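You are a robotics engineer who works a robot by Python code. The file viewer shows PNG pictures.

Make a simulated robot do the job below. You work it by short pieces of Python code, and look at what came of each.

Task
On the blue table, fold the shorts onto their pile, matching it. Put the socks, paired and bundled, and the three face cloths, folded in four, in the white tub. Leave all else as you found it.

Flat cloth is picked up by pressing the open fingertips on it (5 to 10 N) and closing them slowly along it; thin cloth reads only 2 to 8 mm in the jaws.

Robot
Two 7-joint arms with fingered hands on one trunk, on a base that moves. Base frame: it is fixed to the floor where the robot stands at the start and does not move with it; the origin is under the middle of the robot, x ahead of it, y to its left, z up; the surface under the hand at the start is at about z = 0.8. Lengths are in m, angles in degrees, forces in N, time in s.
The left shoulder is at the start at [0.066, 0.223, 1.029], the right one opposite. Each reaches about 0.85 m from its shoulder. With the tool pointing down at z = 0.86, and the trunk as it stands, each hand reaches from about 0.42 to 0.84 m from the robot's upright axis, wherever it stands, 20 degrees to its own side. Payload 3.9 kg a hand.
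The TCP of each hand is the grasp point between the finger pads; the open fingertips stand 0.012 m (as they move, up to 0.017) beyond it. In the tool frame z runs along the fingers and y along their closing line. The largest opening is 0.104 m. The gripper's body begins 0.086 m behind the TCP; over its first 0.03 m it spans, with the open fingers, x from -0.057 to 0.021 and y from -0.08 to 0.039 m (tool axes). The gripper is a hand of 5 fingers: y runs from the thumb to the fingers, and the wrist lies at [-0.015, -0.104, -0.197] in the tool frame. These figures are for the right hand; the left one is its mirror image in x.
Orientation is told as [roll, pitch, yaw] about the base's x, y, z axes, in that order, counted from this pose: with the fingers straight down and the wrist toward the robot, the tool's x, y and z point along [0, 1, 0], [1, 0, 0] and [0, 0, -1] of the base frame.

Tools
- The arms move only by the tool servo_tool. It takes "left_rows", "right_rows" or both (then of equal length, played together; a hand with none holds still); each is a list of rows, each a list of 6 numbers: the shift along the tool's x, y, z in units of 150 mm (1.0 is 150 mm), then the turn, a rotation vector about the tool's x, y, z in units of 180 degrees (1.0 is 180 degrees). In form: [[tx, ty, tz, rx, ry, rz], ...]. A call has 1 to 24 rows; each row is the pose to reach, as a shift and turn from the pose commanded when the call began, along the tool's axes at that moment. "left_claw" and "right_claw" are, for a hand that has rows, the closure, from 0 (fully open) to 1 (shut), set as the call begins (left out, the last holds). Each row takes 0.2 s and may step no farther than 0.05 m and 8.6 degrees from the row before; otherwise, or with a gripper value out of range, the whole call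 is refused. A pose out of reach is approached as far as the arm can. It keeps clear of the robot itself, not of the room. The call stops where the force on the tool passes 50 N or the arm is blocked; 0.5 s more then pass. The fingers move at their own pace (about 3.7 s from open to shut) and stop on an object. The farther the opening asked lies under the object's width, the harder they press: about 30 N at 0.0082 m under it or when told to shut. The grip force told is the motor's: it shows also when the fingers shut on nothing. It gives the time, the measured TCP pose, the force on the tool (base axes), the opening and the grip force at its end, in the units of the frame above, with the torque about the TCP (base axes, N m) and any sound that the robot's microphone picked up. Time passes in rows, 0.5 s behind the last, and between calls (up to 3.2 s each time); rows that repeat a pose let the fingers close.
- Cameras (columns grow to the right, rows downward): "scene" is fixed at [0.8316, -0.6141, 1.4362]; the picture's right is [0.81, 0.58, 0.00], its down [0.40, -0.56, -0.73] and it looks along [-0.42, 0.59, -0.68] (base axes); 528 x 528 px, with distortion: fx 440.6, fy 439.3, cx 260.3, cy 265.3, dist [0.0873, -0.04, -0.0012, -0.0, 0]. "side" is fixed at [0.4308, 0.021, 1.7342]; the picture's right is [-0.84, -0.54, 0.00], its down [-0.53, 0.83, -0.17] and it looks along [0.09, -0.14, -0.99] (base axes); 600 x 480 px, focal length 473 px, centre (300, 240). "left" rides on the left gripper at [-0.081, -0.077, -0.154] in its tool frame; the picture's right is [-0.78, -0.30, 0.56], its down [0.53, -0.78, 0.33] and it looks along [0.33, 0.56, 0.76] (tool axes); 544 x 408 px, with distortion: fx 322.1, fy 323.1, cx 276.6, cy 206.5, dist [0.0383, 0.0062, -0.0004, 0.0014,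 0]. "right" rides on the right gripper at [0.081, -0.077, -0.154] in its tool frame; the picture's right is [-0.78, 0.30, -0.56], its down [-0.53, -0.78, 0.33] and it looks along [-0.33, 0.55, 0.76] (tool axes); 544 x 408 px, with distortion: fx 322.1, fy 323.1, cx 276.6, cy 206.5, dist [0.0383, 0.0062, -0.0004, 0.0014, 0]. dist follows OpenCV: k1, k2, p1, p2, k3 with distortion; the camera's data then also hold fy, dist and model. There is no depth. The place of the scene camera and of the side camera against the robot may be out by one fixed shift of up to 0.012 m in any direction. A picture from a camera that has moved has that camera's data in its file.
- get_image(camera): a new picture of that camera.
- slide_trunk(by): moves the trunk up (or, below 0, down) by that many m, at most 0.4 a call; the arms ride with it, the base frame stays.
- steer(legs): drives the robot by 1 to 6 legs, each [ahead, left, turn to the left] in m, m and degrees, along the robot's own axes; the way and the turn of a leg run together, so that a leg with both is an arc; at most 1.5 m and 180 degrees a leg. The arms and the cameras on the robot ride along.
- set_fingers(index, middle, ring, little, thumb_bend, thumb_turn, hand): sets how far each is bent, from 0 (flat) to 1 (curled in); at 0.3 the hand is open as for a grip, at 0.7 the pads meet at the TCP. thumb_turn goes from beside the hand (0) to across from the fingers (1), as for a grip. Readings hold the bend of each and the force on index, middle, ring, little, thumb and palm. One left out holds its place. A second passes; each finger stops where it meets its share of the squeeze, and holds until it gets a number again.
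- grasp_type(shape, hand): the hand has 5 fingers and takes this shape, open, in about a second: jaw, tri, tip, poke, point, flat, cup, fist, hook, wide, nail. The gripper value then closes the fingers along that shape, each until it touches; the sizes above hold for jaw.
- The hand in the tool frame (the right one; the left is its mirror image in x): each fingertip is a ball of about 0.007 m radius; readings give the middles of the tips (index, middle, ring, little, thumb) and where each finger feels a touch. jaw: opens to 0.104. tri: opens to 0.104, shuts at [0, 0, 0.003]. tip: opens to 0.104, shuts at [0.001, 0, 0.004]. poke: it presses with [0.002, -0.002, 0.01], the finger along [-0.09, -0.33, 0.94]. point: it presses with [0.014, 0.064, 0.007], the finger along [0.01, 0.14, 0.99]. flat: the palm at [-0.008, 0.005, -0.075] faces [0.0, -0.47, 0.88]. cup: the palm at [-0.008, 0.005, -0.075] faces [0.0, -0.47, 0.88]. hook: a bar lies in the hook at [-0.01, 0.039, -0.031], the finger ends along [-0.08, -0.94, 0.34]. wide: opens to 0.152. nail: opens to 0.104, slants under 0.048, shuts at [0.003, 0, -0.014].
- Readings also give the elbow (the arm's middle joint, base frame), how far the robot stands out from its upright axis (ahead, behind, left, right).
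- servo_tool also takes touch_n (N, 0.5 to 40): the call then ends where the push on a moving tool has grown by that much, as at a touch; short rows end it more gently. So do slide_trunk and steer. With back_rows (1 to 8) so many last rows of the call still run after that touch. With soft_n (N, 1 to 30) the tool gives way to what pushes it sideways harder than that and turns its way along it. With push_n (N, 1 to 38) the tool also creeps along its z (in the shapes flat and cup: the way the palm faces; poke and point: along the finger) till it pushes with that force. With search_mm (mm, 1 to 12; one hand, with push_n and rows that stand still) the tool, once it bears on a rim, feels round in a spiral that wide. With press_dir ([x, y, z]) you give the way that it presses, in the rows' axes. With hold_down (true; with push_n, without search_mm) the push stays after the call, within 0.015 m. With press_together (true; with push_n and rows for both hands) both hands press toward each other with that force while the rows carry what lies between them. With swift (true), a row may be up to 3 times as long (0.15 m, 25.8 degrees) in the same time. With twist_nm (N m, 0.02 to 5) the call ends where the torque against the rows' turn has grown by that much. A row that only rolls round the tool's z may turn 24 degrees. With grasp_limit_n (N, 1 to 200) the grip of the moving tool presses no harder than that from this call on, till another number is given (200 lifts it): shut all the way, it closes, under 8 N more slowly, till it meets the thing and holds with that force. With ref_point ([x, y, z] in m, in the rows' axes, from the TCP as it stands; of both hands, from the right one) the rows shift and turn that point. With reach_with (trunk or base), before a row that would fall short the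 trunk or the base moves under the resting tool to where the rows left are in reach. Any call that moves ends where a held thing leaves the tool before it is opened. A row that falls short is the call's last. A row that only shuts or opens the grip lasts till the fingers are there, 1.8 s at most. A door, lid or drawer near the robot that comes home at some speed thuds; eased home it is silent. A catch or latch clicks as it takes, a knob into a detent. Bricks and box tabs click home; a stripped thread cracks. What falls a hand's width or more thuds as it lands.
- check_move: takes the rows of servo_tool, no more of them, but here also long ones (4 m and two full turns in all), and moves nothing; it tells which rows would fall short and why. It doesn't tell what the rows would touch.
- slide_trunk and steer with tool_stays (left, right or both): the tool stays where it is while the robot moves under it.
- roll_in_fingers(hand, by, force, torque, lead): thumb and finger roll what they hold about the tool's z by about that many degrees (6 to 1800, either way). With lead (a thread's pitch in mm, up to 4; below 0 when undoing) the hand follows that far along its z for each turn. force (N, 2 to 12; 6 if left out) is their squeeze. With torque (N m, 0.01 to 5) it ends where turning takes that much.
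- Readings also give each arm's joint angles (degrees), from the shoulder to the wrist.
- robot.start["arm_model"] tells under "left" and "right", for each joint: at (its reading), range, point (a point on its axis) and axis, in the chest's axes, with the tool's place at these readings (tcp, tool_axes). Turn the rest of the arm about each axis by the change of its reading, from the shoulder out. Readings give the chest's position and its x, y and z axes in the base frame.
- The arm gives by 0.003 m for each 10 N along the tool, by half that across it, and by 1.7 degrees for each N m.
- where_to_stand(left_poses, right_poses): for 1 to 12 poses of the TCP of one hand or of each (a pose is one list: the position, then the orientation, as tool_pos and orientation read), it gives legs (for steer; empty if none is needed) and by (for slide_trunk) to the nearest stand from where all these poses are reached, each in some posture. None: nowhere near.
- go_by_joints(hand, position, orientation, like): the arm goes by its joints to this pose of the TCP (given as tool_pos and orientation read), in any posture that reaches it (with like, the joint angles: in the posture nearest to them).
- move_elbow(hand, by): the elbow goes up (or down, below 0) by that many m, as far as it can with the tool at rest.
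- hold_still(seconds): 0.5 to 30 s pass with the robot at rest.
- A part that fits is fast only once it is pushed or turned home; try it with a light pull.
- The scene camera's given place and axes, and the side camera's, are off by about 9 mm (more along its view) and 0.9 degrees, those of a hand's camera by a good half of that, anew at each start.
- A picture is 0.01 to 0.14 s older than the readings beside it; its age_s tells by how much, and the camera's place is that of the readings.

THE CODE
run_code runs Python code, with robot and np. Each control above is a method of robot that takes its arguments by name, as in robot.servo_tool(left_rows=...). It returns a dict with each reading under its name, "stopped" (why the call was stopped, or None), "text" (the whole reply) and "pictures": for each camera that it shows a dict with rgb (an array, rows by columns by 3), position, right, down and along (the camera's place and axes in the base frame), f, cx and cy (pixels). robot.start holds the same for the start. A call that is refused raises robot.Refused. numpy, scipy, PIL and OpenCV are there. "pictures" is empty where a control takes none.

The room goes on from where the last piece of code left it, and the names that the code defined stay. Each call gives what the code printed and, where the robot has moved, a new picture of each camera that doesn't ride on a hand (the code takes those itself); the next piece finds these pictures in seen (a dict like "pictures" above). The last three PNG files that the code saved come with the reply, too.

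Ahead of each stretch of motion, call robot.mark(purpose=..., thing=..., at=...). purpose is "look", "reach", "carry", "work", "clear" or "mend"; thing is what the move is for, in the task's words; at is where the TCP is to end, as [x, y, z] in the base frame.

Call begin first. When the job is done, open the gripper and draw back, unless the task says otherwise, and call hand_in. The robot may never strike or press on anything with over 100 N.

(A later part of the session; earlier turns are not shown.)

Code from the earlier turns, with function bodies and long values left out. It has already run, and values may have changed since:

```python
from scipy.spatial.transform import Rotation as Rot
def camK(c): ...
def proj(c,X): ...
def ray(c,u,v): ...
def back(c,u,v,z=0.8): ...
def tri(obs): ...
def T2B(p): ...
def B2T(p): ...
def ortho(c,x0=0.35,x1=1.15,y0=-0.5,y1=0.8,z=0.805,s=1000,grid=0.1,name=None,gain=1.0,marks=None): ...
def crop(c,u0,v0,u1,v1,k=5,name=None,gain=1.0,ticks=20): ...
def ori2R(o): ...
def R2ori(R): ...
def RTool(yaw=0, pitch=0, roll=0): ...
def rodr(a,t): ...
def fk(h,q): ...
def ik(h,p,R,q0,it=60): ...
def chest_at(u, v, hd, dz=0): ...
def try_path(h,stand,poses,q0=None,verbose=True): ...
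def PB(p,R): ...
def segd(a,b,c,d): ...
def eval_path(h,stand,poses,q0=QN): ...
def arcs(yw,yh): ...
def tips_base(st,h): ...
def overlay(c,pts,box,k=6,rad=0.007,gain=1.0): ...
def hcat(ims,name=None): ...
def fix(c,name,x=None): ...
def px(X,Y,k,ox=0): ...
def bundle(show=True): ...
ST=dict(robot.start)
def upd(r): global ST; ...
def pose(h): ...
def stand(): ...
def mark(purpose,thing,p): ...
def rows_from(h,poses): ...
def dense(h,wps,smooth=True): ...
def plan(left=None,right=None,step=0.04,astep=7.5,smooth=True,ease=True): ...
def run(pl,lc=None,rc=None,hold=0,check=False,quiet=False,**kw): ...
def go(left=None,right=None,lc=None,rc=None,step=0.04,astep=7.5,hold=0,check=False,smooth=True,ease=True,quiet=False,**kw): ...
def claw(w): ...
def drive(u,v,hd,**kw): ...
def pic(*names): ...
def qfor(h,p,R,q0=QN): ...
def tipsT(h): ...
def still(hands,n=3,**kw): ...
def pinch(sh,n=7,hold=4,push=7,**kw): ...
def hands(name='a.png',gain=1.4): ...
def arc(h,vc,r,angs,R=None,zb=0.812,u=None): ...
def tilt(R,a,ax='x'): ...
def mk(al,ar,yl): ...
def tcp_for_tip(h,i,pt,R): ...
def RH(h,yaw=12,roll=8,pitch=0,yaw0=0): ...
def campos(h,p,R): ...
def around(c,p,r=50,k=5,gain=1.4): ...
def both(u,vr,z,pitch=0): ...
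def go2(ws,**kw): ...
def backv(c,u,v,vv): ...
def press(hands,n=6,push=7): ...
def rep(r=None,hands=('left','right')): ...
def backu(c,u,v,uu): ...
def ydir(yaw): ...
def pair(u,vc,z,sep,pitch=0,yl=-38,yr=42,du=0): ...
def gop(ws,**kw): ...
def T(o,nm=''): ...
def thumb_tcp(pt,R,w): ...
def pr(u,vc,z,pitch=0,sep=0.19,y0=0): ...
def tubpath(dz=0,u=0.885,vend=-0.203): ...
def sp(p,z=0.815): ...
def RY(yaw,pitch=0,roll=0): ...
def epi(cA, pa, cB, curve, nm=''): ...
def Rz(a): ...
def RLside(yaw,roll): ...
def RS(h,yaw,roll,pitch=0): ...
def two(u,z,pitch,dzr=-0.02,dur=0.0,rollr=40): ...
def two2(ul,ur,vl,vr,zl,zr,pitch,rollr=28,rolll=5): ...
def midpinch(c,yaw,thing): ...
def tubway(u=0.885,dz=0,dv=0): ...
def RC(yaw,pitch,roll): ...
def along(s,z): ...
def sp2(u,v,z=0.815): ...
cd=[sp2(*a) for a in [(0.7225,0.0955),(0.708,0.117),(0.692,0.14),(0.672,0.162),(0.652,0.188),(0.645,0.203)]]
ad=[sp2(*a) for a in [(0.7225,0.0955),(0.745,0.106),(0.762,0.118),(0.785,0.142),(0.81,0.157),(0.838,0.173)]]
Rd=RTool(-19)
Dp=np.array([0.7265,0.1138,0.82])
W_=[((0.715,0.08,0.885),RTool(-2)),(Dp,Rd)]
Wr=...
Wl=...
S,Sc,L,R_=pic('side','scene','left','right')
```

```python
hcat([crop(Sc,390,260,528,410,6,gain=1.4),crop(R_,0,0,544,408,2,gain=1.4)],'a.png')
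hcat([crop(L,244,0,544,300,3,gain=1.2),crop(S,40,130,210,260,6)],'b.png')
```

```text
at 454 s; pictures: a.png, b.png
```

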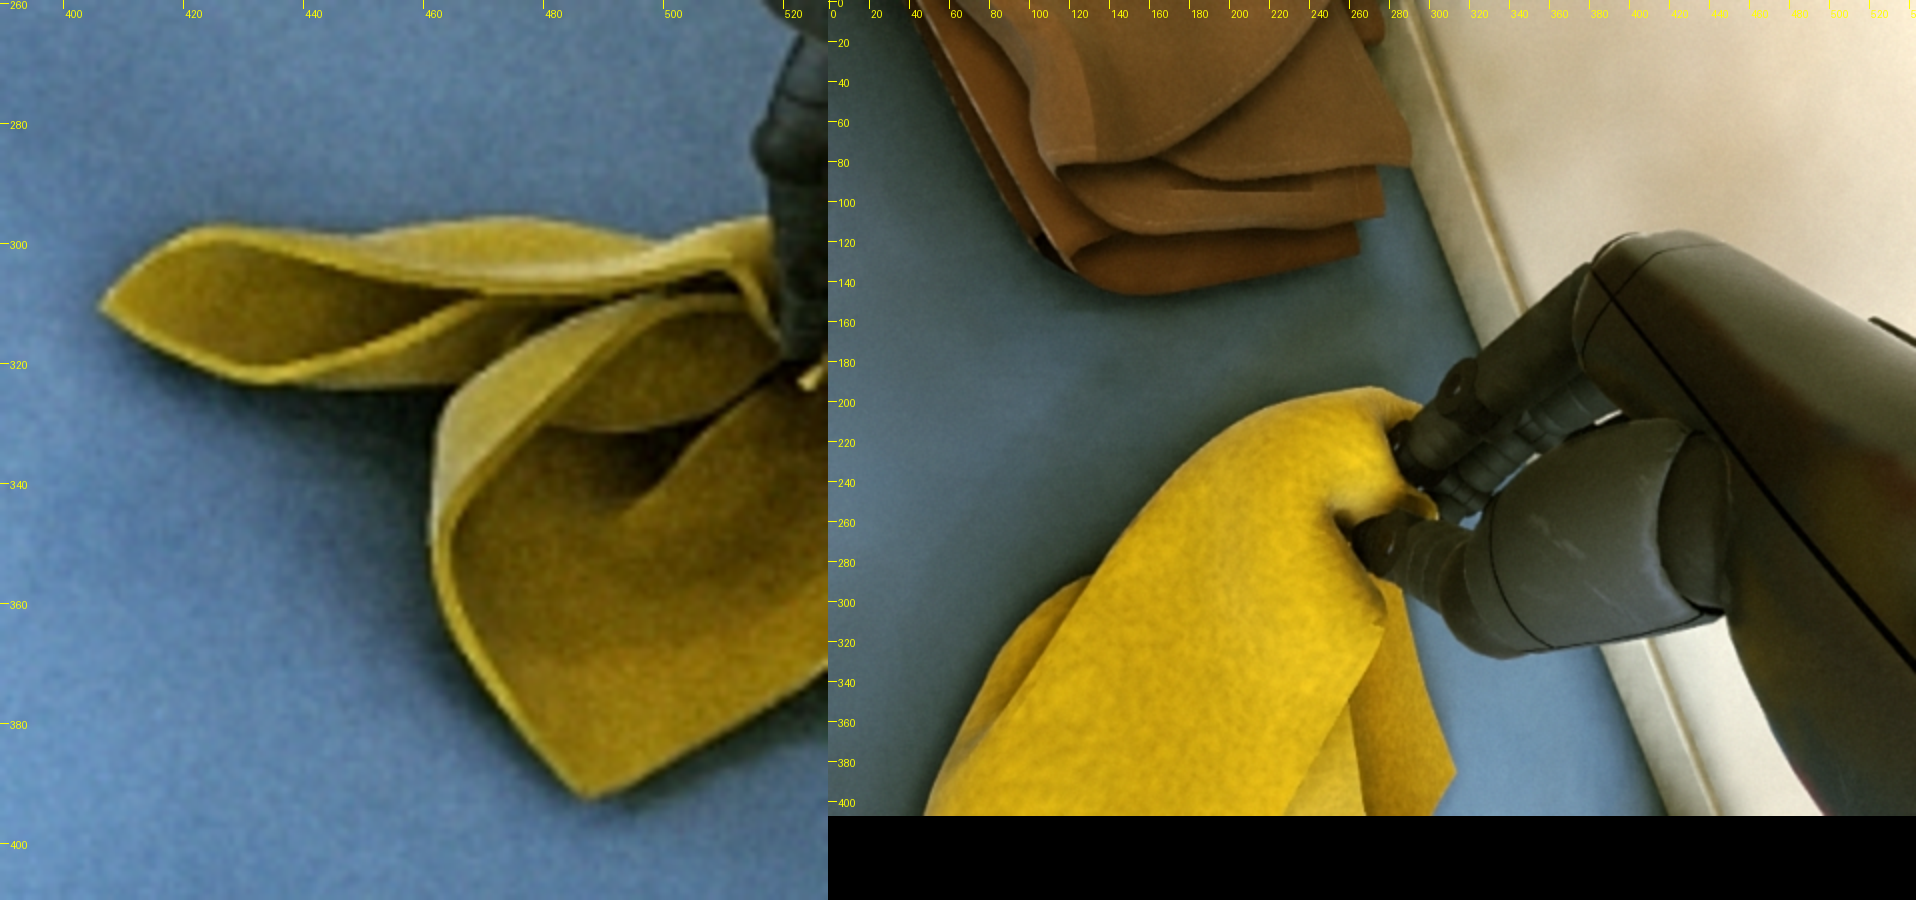

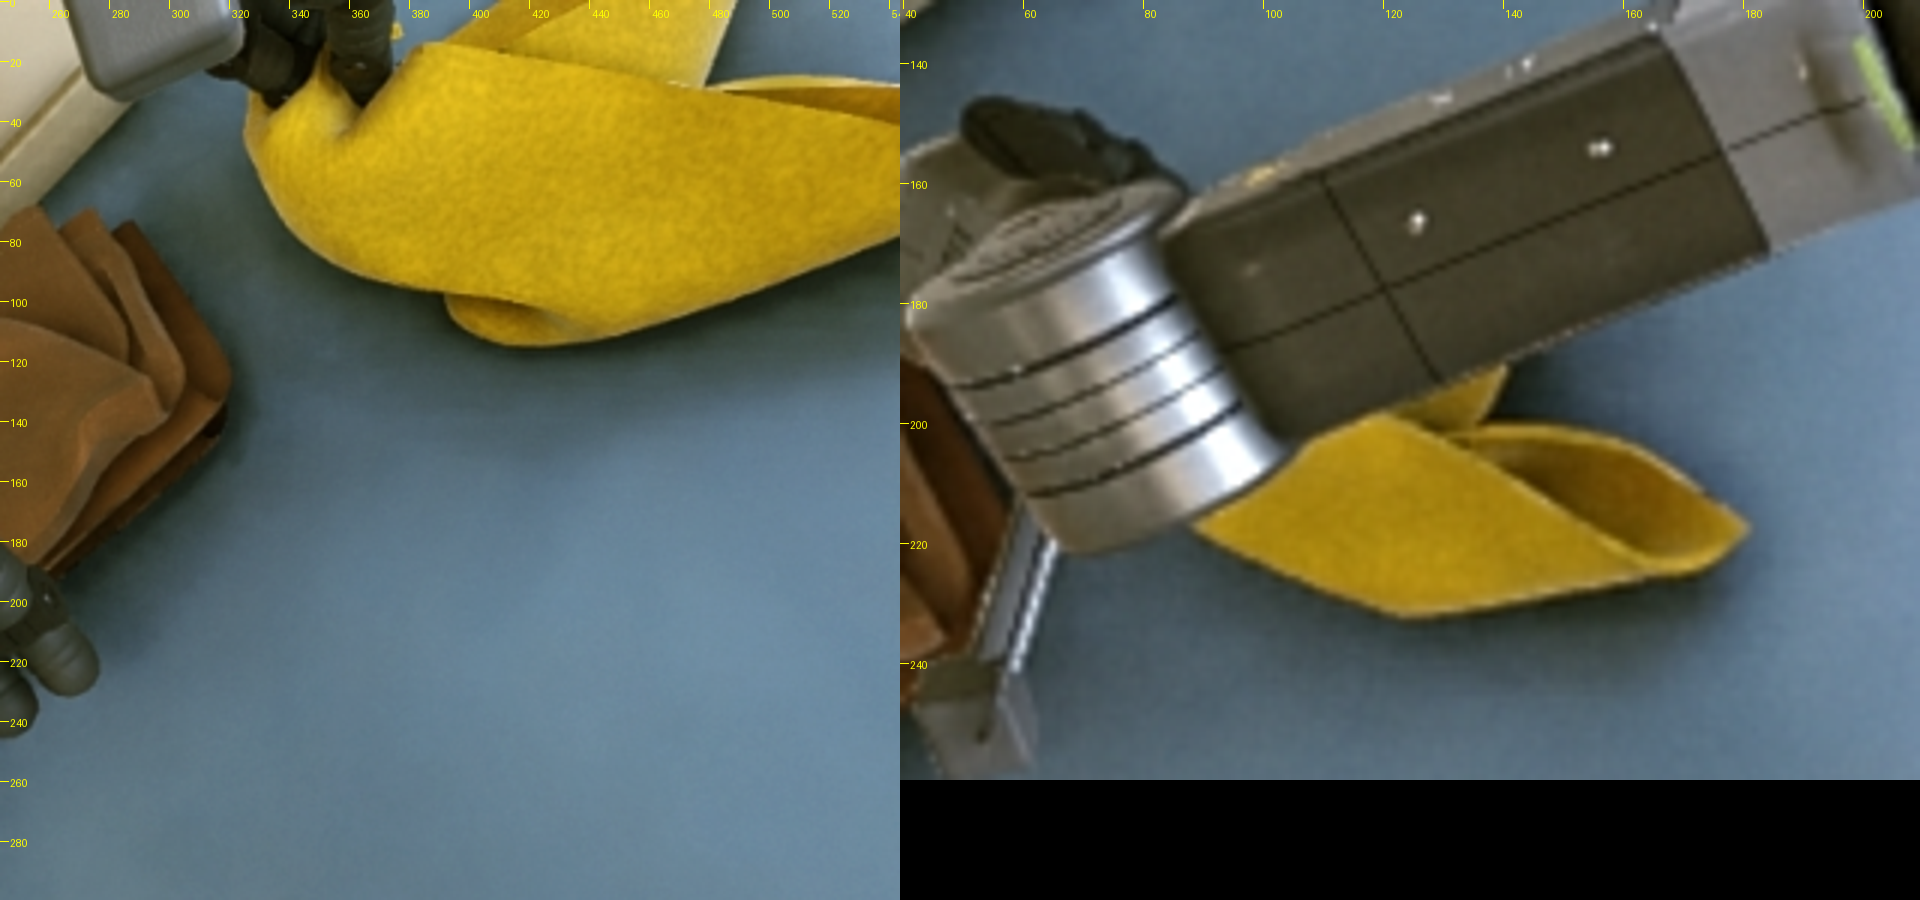

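```python
mark('clear','yellow face cloth',(0.85,0.08,0.94))
p0,Rr=pose('right')
r=go(right=[(p0+[0,0,0.001],Rr)],rc=claw(0.035),hold=1,quiet=True)
Wr=[((0.85,0.315,0.915),RC(28,0,-10)),((0.85,0.21,0.95),RC(20,0,-3)),((0.85,0.08,0.94),RC(12,0,4))]
Wl=[((0.66,0.485,0.94),RTool(-8)),((0.68,0.45,0.94),RTool(-8,-5)),((0.70,0.39,0.935),RTool(-8,-15))]
r=go(right=Wr,left=Wl,step=0.035,rc=claw(0.046))
S,Sc,L,R_=pic('side','scene','left','right')
hcat([ortho(S,0.66,0.98,0.12,0.44,z=0.815,s=2400,grid=0.02,gain=1.1),crop(Sc,390,260,528,410,5,gain=1.4)],'a.png')
hcat([crop(L,200,0,544,300,3,gain=1.2),crop(R_,0,0,300,300,3,gain=1.3)],'b.png')
```

```text
left t=458.0 [0.7009 0.3897 0.9346] rpy [  0.3 -14.6  -7.7] F [0.  0.  0.7] w 0.0445 g 0.1 q [ 136   50 -120  112   72  -37   48] elb [0.29 0.58 1.15]
right t=458.0 [0.85   0.0793 0.941 ] rpy [ 4.2  0.1 12.1] F [ 0.5  0.9 -0.1] w 0.0441 g 0.0 q [113  44 -87  97  69 -78  63] elb [ 0.65 -0.25  1.08]
at 458 s; pictures: scene, side, a.png, b.png
```

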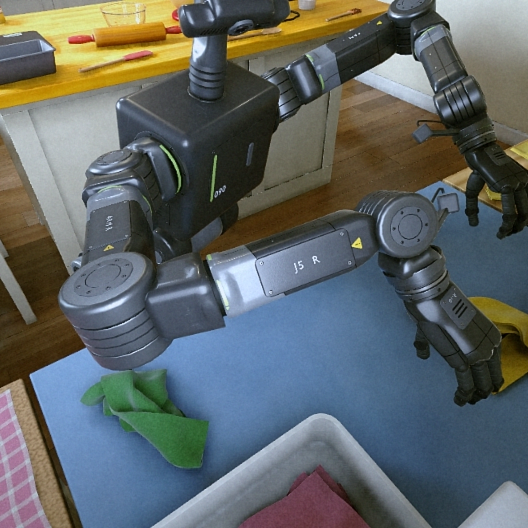

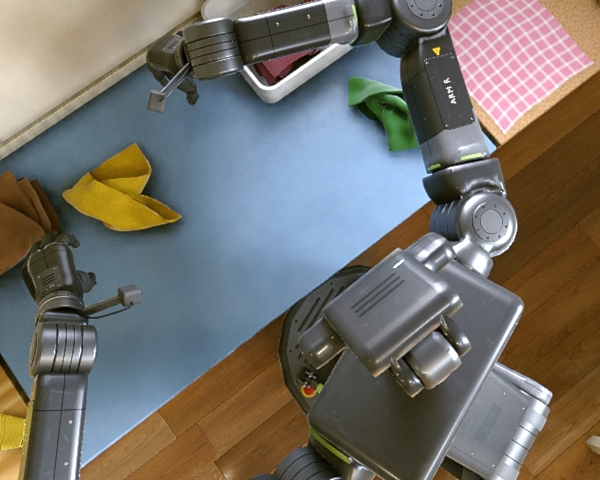

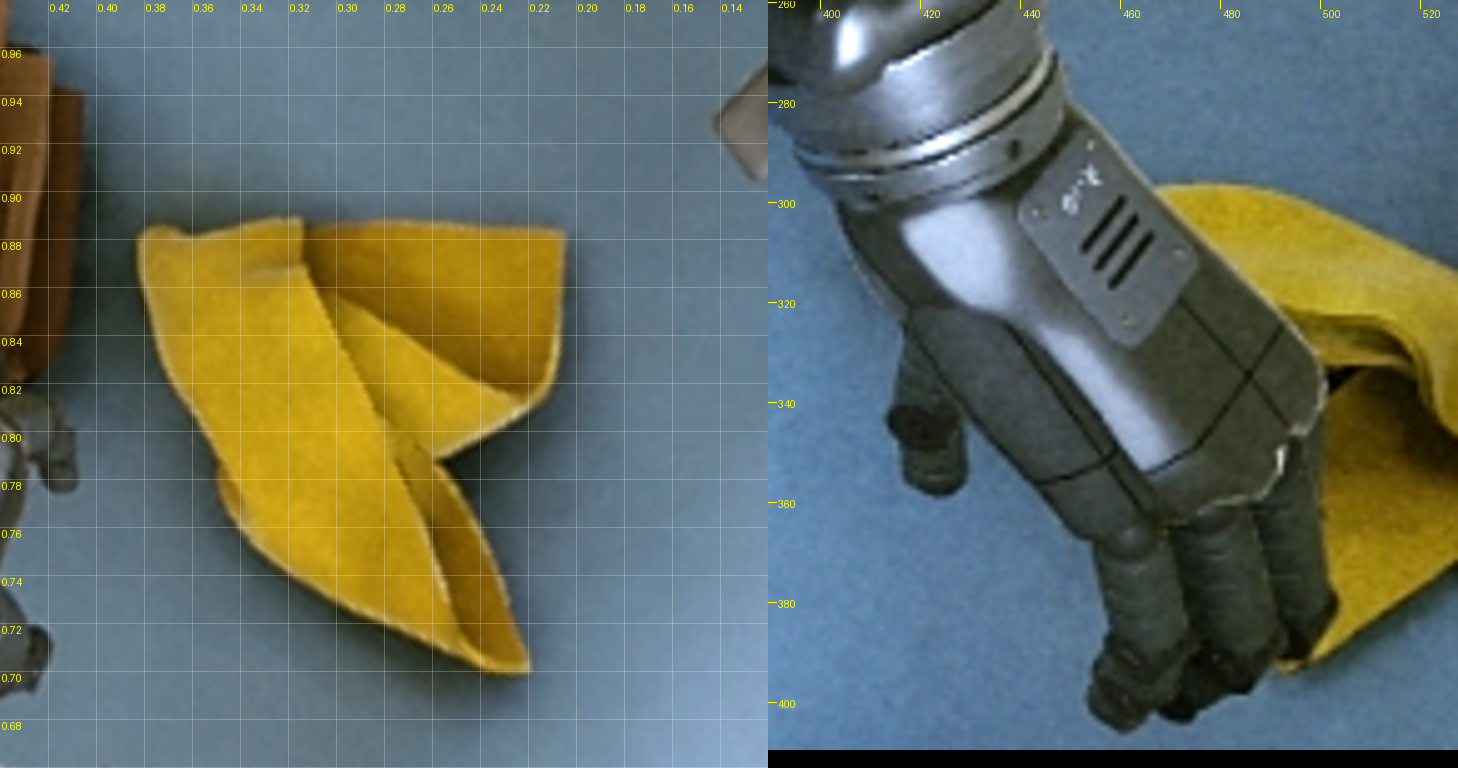

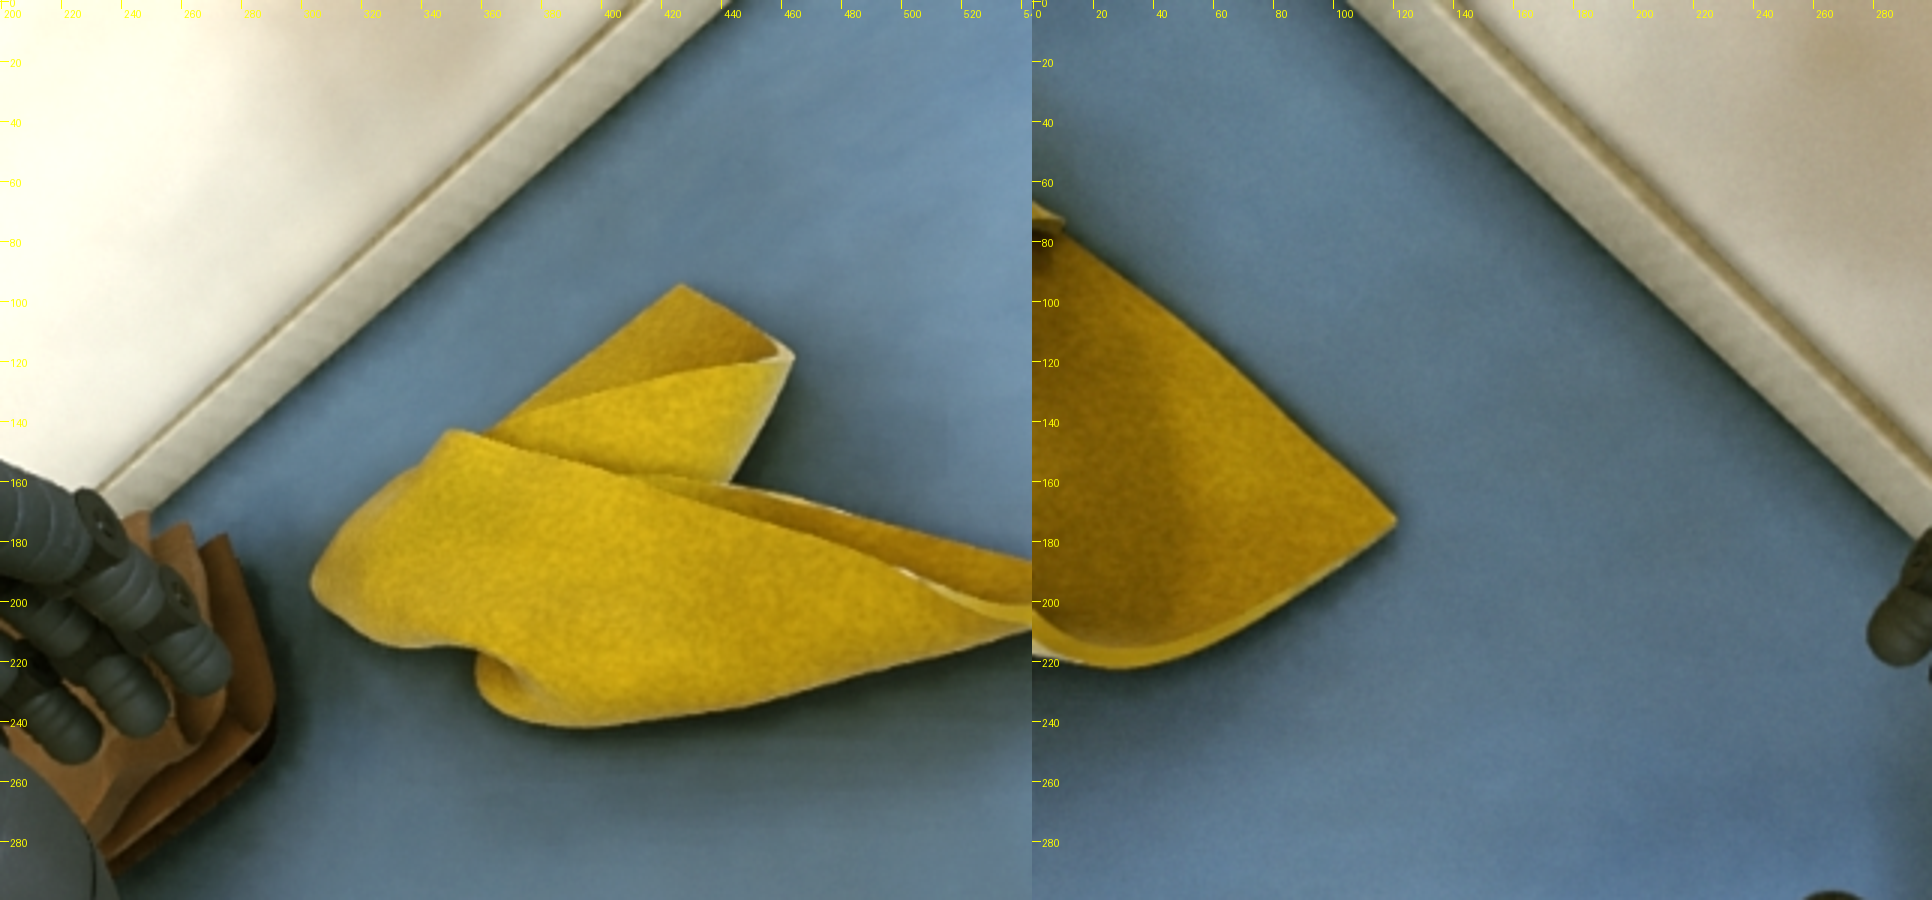

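```python
T([(L,350,143),(S,*sp2(0.868,0.313))],'knee')
T([(R_,10.5,72),(S,*sp2(0.888,0.314))],'D tip')
T([(R_,121,173),(L,427,94),(S,*sp2(0.884,0.205))],'A')
T([(L,464,118),(S,*sp2(0.817,0.213))],'pleat end')
cd=[sp2(*a) for a in [(0.868,0.313),(0.84,0.298),(0.80,0.279),(0.76,0.261),(0.72,0.252)]]
for pa in [(365,146),(385,152),(410,158),(450,172),(500,190)]: epi(L,pa,S,cd,'CD')
pl_=[sp2(*a) for a in [(0.856,0.304),(0.84,0.268),(0.818,0.228)]]
for pa in [(375,138),(400,130),(430,123)]: epi(L,pa,S,pl_,'pleat top')
T([(L,304,193),(S,*sp2(0.882,0.382))],'hinge far')
hcat([crop(L,290,80,480,250,5,gain=1.1),crop(Sc,470,285,528,385,8,gain=1.6),crop(R_,0,40,60,140,8,gain=1.6)],'a.png')
```

```text
knee [0.847 0.305 0.854] [[-2.1, 0.6], [1.1, -0.2]]
D tip [0.892 0.315 0.809] [[-0.2, 0.3], [-0.1, -0.1]]
A [0.888 0.204 0.806] [[0.1, -1.6], [-0.3, 0.2], [0.8, 0.1]]
pleat end [0.816 0.212 0.816] [[-1.5, -0.0], [0.6, 0.1]]
CD [0.826 0.295 0.855] err 0.2 [105.8 184.4]
CD [0.808 0.286 0.849] err 0.0 [116.3 189.6]
CD [0.786 0.275 0.846] err 0.3 [127.8 195.4]
CD [0.758 0.261 0.835] err 0.3 [143.8 204. ]
CD [0.718 0.251 0.838] err 0.8 [159.6 216.4]
pleat top [0.831 0.283 0.85 ] err 0.3 [110.4 179.3]
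pleat top [0.824 0.261 0.845] err 0.8 [123.4 176.5]
pleat top [0.815 0.239 0.836] err 0.7 [137.  174.5]
hinge far [0.885 0.382 0.809] [[-1.3, 0.7], [0.9, -0.5]]
at 458 s; pictures: a.png
```

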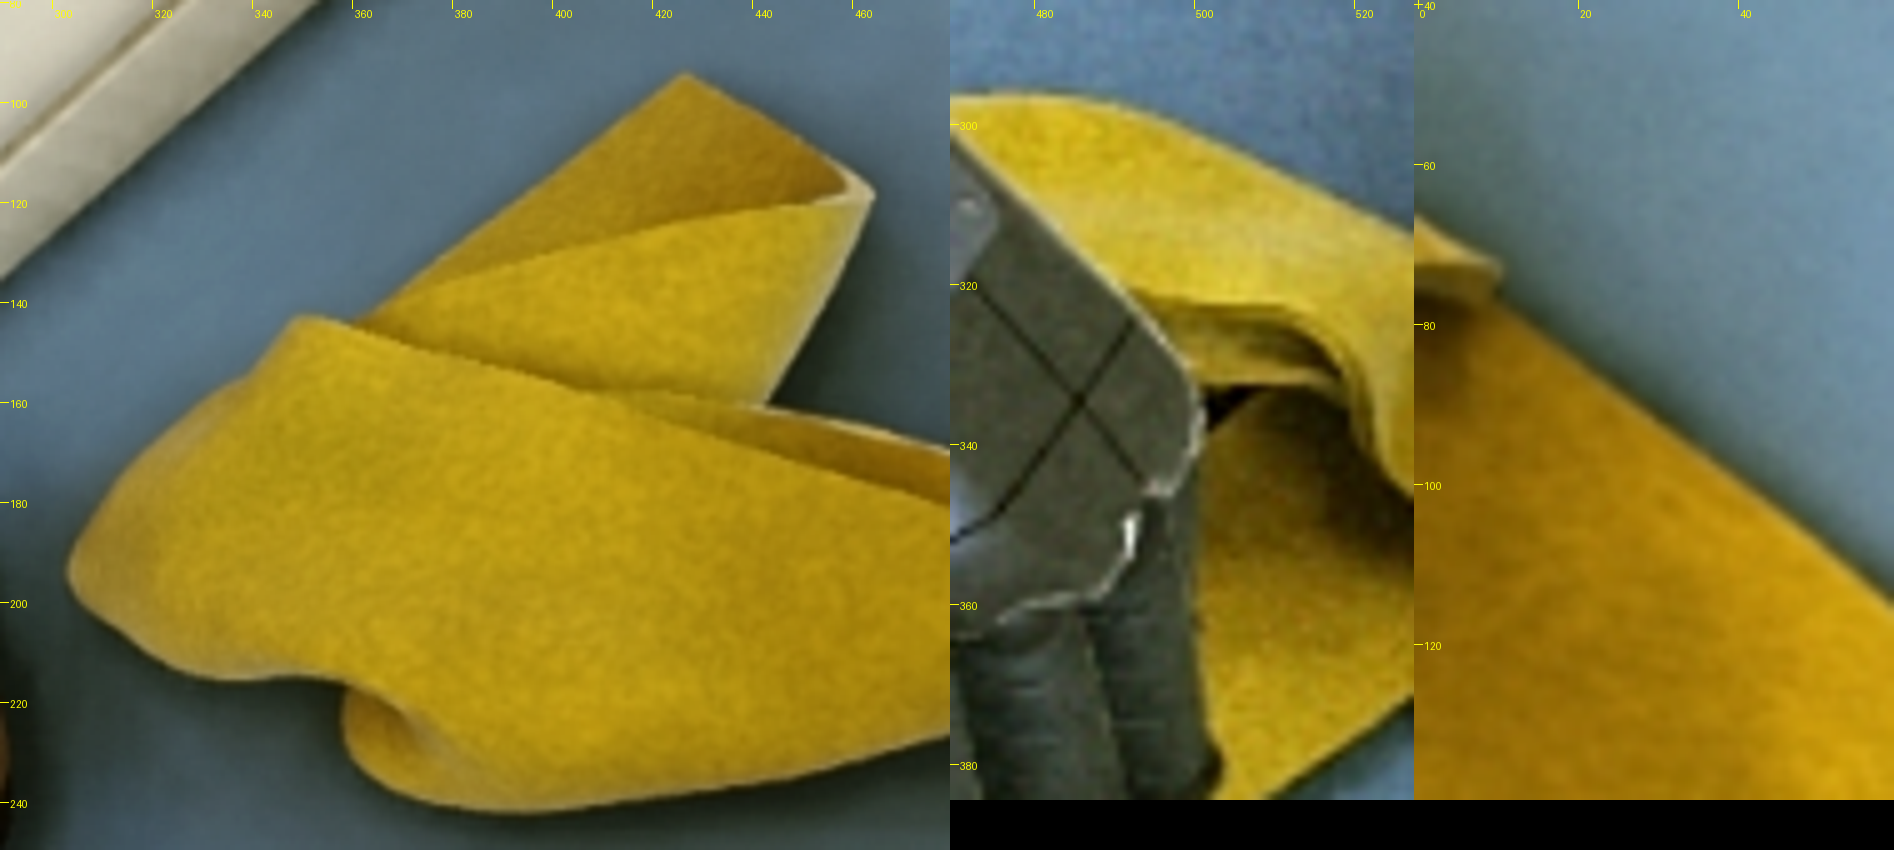

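```python
qR=np.array(ST['right_joint angles']);qL=np.array(ST['left_joint angles']);st=(*stand(),0)
for yaw in (-40,-50,-60,-75):
    for pit,rol in ((0,0),(-10,0),(0,-12),(-5,-20)):
        Rq=Rz(yaw)@Rot.from_euler('y',pit,degrees=True).as_matrix()@Rot.from_euler('x',-rol,degrees=True).as_matrix()@RTool(0)
        m,Pp,qs=eval_path('left',st,[((0.8,0.35,0.92),Rq),((0.864,0.326,0.824),Rq)],qL)
        print(yaw,pit,rol,round(float(m),1),None if qs is None else np.round(qs[-1]).astype(int).tolist())
```

```text
-40 0 0 15.8 [98, 9, -83, 36, 104, -61, -38]
-40 -10 0 27.6 [95, 16, -80, 48, 107, -52, -38]
-40 0 -12 33.7 [101, 15, -90, 54, 94, -51, -26]
-40 -5 -20 42.9 [101, 20, -95, 66, 82, -40, -15]
-50 0 0 -1.9 [99, 1, -78, 18, 108, -70, -58]
-50 -10 0 13.8 [94, 11, -74, 34, 111, -62, -57]
-50 0 -12 27.8 [99, 13, -86, 48, 101, -55, -44]
-50 -5 -20 41.8 [99, 20, -90, 62, 94, -42, -37]
-60 0 0 -1.8 None
-60 -10 0 -0.6 None
-60 0 -12 19.2 [98, 10, -81, 39, 106, -62, -61]
-60 -5 -20 35.3 [96, 18, -83, 55, 103, -49, -57]
-75 0 0 -3.9 None
-75 -10 0 -3.9 None
-75 0 -12 -12.7 [100, -4, -74, 7, 111, -77, -92]
-75 -5 -20 20.3 [94, 13, -75, 40, 110, -63, -82]
at 458 s; pictures: none, as the robot has not moved
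```

```python
mark('reach','yellow face cloth',(0.858,0.33,0.83))
r=upd(robot.grasp_type(shape='tip',hand='left'));rep(r,('left',))
print(np.round(ST['left_fingertips'],3))
def RLq(yaw,pit,rol): return Rz(yaw)@Rot.from_euler('y',pit,degrees=True).as_matrix()@Rot.from_euler('x',-rol,degrees=True).as_matrix()@RTool(0)
qL=np.array(ST['left_joint angles'])
for yaw,pit,rol in [(-65,10,-22),(-70,10,-28),(-75,15,-32),(-65,15,-28),(-80,10,-32)]:
    Rq=RLq(yaw,pit,rol);m,Pp,qs=eval_path('left',st,[((0.8,0.35,0.92),Rq),((0.858,0.315,0.826),Rq)],qL)
    print(yaw,pit,rol,round(float(m),1),None if qs is None else np.round(qs[-1]).astype(int).tolist())
```

```text
left t=458.9 [0.7006 0.3898 0.9346] rpy [  0.3 -14.6  -7.7] F [-0.2  0.2  0.8] w 0.0992 g 0.0 q [ 136   50 -120  112   72  -37   48] elb [0.29 0.58 1.15]
[[-0.001  0.058  0.003]
 [ 0.009 -0.004 -0.044]
 [ 0.026 -0.007 -0.052]
 [ 0.036 -0.009 -0.058]
 [ 0.    -0.06   0.002]]
-65 10 -22 31.8 [101, 12, -89, 52, 97, -58, -56]
-70 10 -28 38.2 [101, 15, -90, 58, 96, -53, -60]
-75 15 -32 38.3 [101, 15, -92, 60, 93, -53, -65]
-65 15 -28 35.3 [103, 12, -93, 58, 90, -55, -51]
-80 10 -32 39.1 [99, 17, -87, 59, 99, -53, -76]
at 459 s; pictures: scene, side
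```

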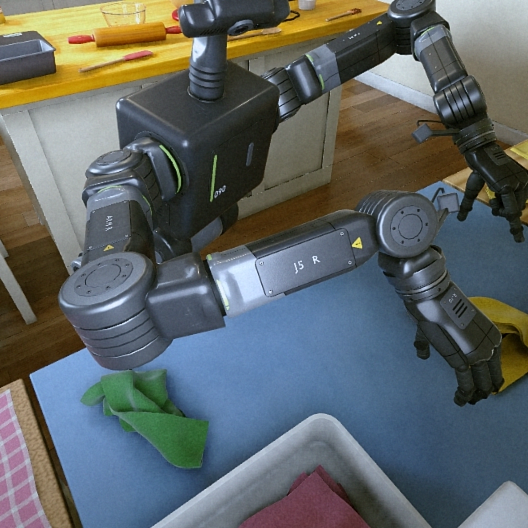

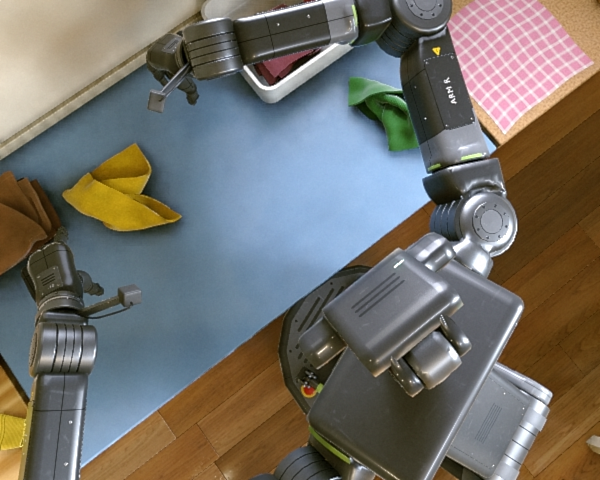

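```python
Rq=RLq(-75,28,-25)
def idx_tcp(pt,R,w): return np.array(pt)-R@np.array([-0.001,w/2+0.007,0.004])
g0=idx_tcp((0.866,0.291,0.8205),Rq,0.036);print(np.round(g0,3))
W_=[((0.80,0.34,0.93),RLq(-48,10,-14)),(g0+[-0.004,-0.004,0.05],Rq)]
go(left=W_+[(g0,Rq)],check=True)
r=go(left=W_,lc=claw(0.036),step=0.03,astep=7)
S,Sc,L,R_=pic('side','scene','left','right')
print(np.round(tipsT('left'),3))
hcat([crop(L,130,100,420,400,3,gain=1.3),crop(Sc,440,250,528,400,6,gain=1.5)],'a.png')
```

```text
[0.86  0.31  0.836]
every row is in reach
left fingertips at the last pose, as now bent (base frame): [[0.911, -0.049, 0.807], [0.902, -0.014, 0.877], [0.913, -0.019, 0.891], [0.92, -0.023, 0.9], [0.92, 0.054, 0.862]]
left t=462.8 [0.8562 0.3056 0.8861] rpy [ 24.9  28.1 -75.2] F [0.1 0.  0.6] w 0.035 g 0.1 q [ 115    3 -107   47  108  -65  -66] elb [0.5  0.39 1.11]
[[0.863 0.287 0.872]
 [0.85  0.285 0.929]
 [0.861 0.284 0.943]
 [0.87  0.282 0.952]
 [0.851 0.33  0.896]]
at 463 s; pictures: scene, side, a.png
```

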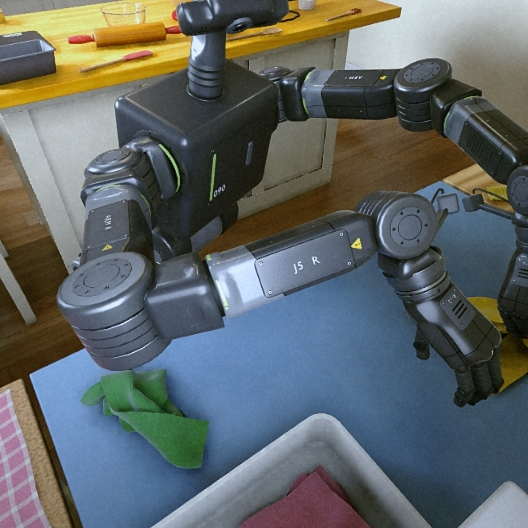

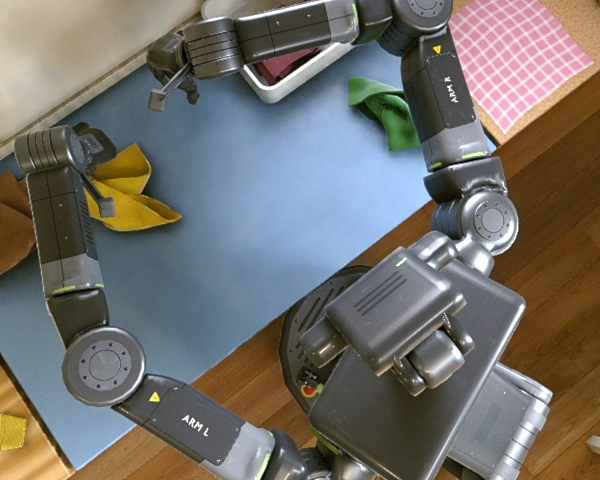

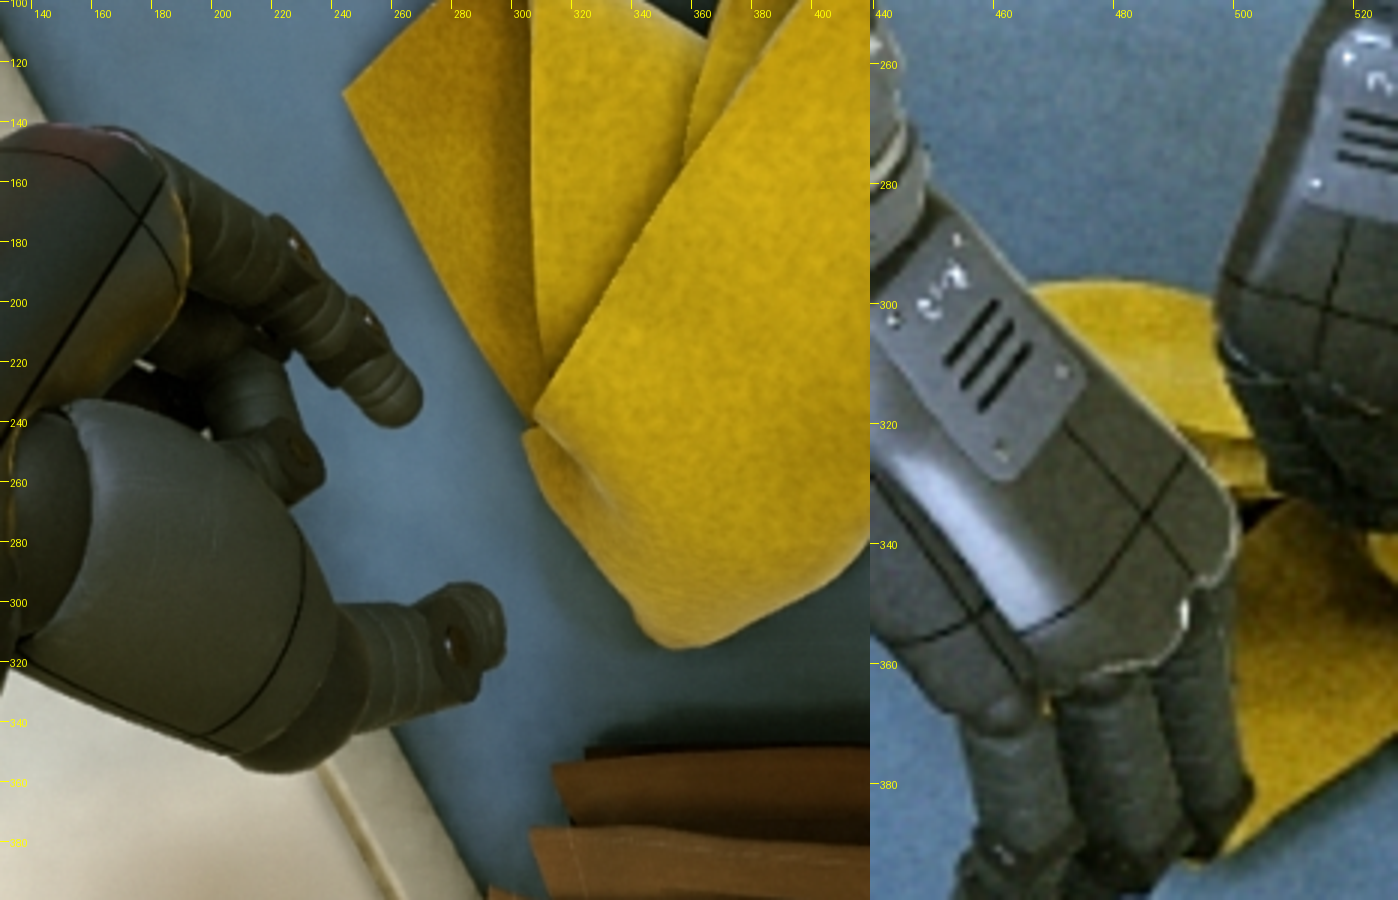

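```python
r=go(left=[(g0+[-0.001,-0.003,0.012],Rq),(g0+[0,0.002,0],Rq),(g0+[0,0.018,0.001],Rq)],step=0.015)
L=pic('left');I1=crop(L,180,140,400,380,3,gain=1.3)
pinch({'left':(0,0.003,0.002)},n=1,hold=1,push=0)
L=pic('left');I2=crop(L,180,140,400,380,3,gain=1.3)
hcat([I1,I2],'a.png');print(np.round(tipsT('left'),3),ST['left_finger forces'])
```

```text
left t=464.3 [0.86   0.3288 0.837 ] rpy [ 25.3  27.8 -75. ] F [ 0.5 -0.3  0.8] w 0.035 g 0.2 q [ 111    5 -109   48  107  -60  -67] elb [0.5  0.4  1.08]
left t=465.2 [0.8603 0.3319 0.8387] rpy [ 25.3  27.8 -75. ] F [ 0.3 -0.1  0.7] w 0.0072 g 0.0 q [ 111    5 -109   48  107  -60  -68] elb [0.5  0.41 1.08]
[[0.865 0.323 0.828]
 [0.854 0.312 0.881]
 [0.865 0.311 0.896]
 [0.873 0.309 0.905]
 [0.859 0.345 0.842]] [0.0, 0.0, 0.0, 0.0, 0.0, 0.0]
at 465 s; pictures: scene, side, a.png
```

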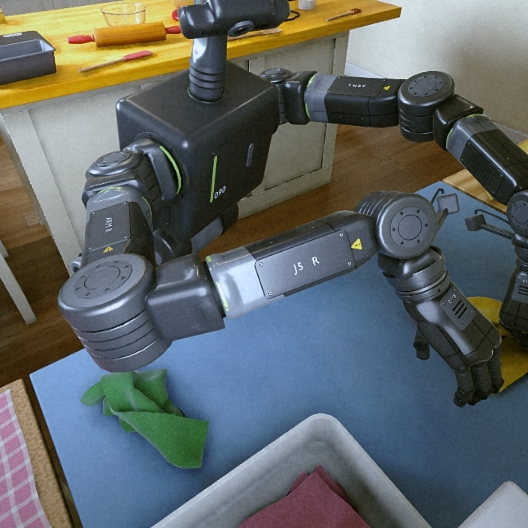

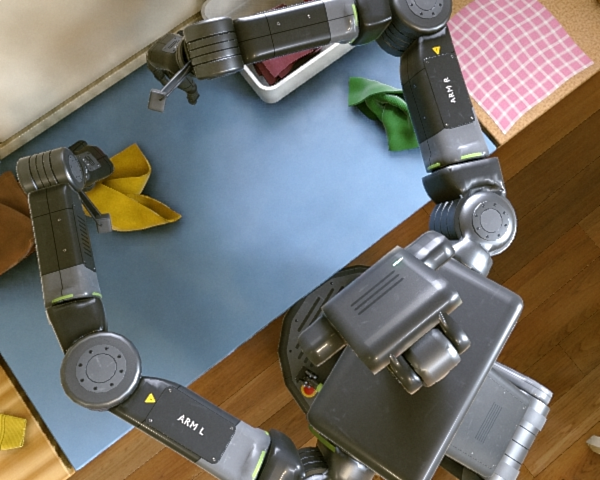

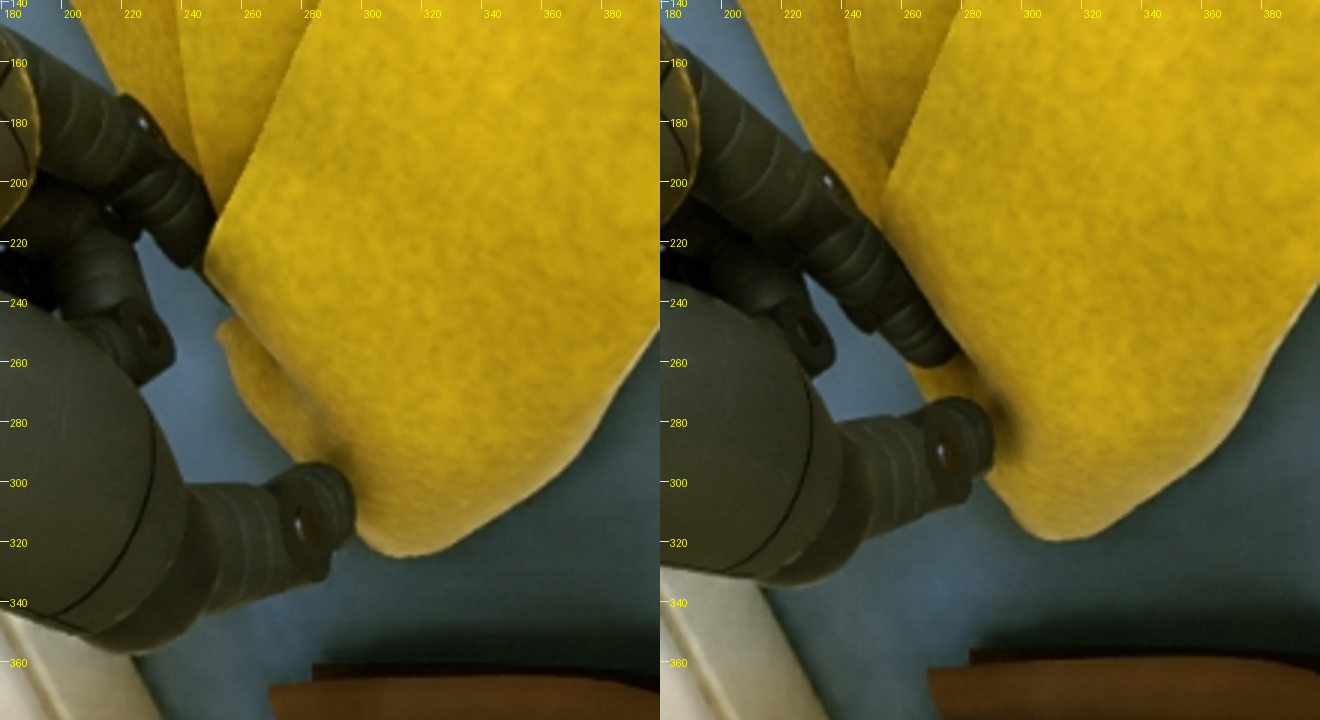

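```python
mark('mend','yellow face cloth',(0.854,0.236,0.814))
r=go(left=[((0.866,0.325,0.87),Rq),((0.855,0.30,0.92),RLq(-50,10,-14))],right=[((0.84,0.04,0.955),RC(10,0,15)),((0.82,-0.04,0.975),RC(6,0,35))],lc=claw(0.06),step=0.035)
r=upd(robot.grasp_type(shape='jaw',hand='left'));rep(r,('left',))
Ra=RTool(-3)
W_=[((0.862,0.255,0.89),RTool(-18)),((0.868,0.237,0.848),Ra)]
go(left=W_+[((0.868,0.237,0.825),Ra),((0.854,0.237,0.814),Ra)],check=True)
r=go(left=W_,lc=claw(0.035),step=0.02,astep=6,hold=2)
S,Sc,L,R_=pic('side','scene','left','right')
print(np.round(tipsT('left'),3))
hcat([crop(L,130,100,420,400,2,gain=1.3),ortho(L,0.78,0.92,0.18,0.36,z=0.806,s=3500,grid=0.02,gain=1.3),ortho(Sc,0.78,0.92,0.18,0.36,z=0.806,s=3500,grid=0.02,gain=1.3)],'a.png')
```

```text
left t=468.4 [0.8552 0.3    0.9203] rpy [ 13.9   9.9 -50.1] F [0.2 0.2 0.6] w 0.0597 g 0.1 q [ 117    6 -104   45  115  -63  -39] elb [0.49 0.41 1.11]
right t=468.4 [ 0.8194 -0.0383  0.9753] rpy [34.7 -0.3  5.9] F [ 0.6  0.6 -0.2] w 0.0441 g 0.0 q [105  77 -76 110  87 -58  62] elb [ 0.54 -0.4   1.04]
left t=469.3 [0.8552 0.3001 0.9202] rpy [ 13.9   9.9 -50.1] F [0.3 0.  0.5] w 0.0996 g 0.0 q [ 117    6 -104   45  115  -63  -39] elb [0.49 0.41 1.11]
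every row is in reach
left fingertips at the last pose, as now bent (base frame): [[0.935, -0.093, 0.811], [0.94, -0.076, 0.81], [0.942, -0.06, 0.812], [0.944, -0.042, 0.829], [0.829, -0.042, 0.812]]
left t=472.6 [0.8677 0.2371 0.8473] rpy [-0.1 -0.1 -3. ] F [0.4 0.4 0.9] w 0.0357 g 0.1 q [ 118    2 -120   60   97  -43   39] elb [0.5  0.39 1.12]
[[0.892 0.23  0.844]
 [0.892 0.247 0.844]
 [0.894 0.263 0.847]
 [0.897 0.278 0.859]
 [0.843 0.238 0.844]]
at 473 s; pictures: scene, side, a.png
```

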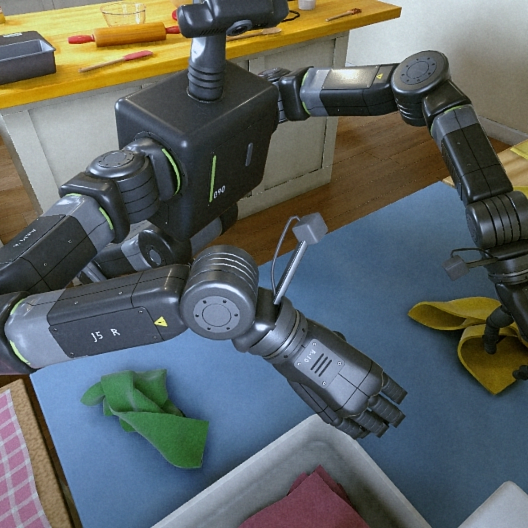

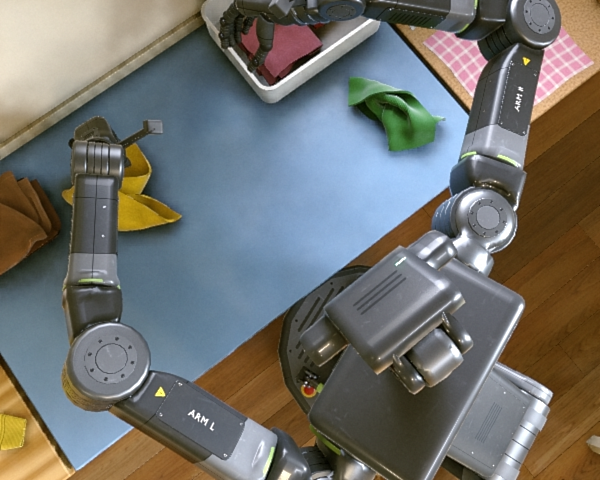

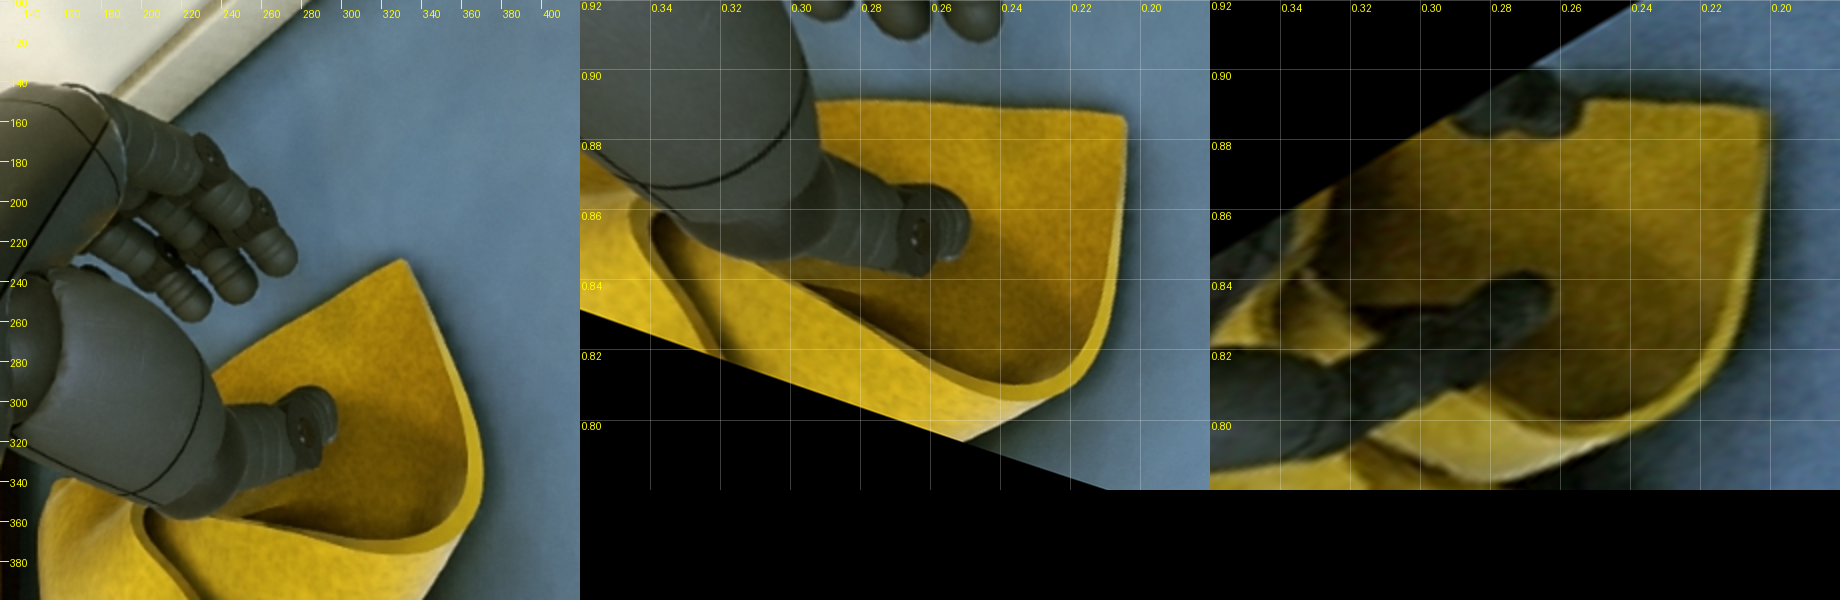

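```python
r=go(left=[((0.865,0.237,0.828),Ra),((0.854,0.237,0.8205),Ra)],step=0.014)
press(['left'],5,8)
pinch({'left':(0,0,0)},n=1,hold=1,push=8)
mark('work','yellow face cloth',(0.76,0.21,1.16))
r=go(left=[((0.85,0.235,0.86),Ra)],step=0.025)
L=pic('left');crop(L,130,100,420,400,3,gain=1.3,name='a.png')
if ST['left_finger_force']>15:
    Wl=[((0.825,0.225,0.96),RTool(-3,-4)),((0.79,0.215,1.07),RTool(-3,-12)),((0.76,0.21,1.16),RTool(-3,-20))]
    r=go(left=Wl,step=0.03,hold=2)
```

```text
left t=474.1 [0.8541 0.2368 0.8208] rpy [ 0.2  0.4 -3. ] F [ 0.5 -0.   0.8] w 0.0357 g 0.0 q [ 115    4 -117   65   88  -44   45] elb [0.49 0.4  1.1 ]
left t=475.2 [0.8545 0.2366 0.8145] rpy [ 0.2  0.1 -2.9] F [-0.5 -0.1  7.1] w 0.0361 g 0.0 q [ 114    4 -117   64   87  -43   45] elb [0.5  0.4  1.09]
left t=477.9 [0.8541 0.2367 0.8151] rpy [ 0.2  0.2 -2.9] F [-1.5  0.6  8.3] w 0.0 g 30.0 q [ 114    4 -117   64   87  -43   45] elb [0.5  0.4  1.09]
left t=478.7 [0.8492 0.2351 0.8562] rpy [ 0.   0.1 -2.9] F [0.1 0.3 0.5] w 0.0 g 30.0 q [ 117    6 -114   66   89  -47   44] elb [0.49 0.41 1.11]
left t=482.0 [0.76   0.21   1.1594] rpy [  0.1 -19.9  -3. ] F [0.2 0.6 0.3] w 0.0 g 29.9 q [ 149   18 -104   86   92  -56   54] elb [0.37 0.44 1.26]
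at 482 s; pictures: scene, side, a.png
```

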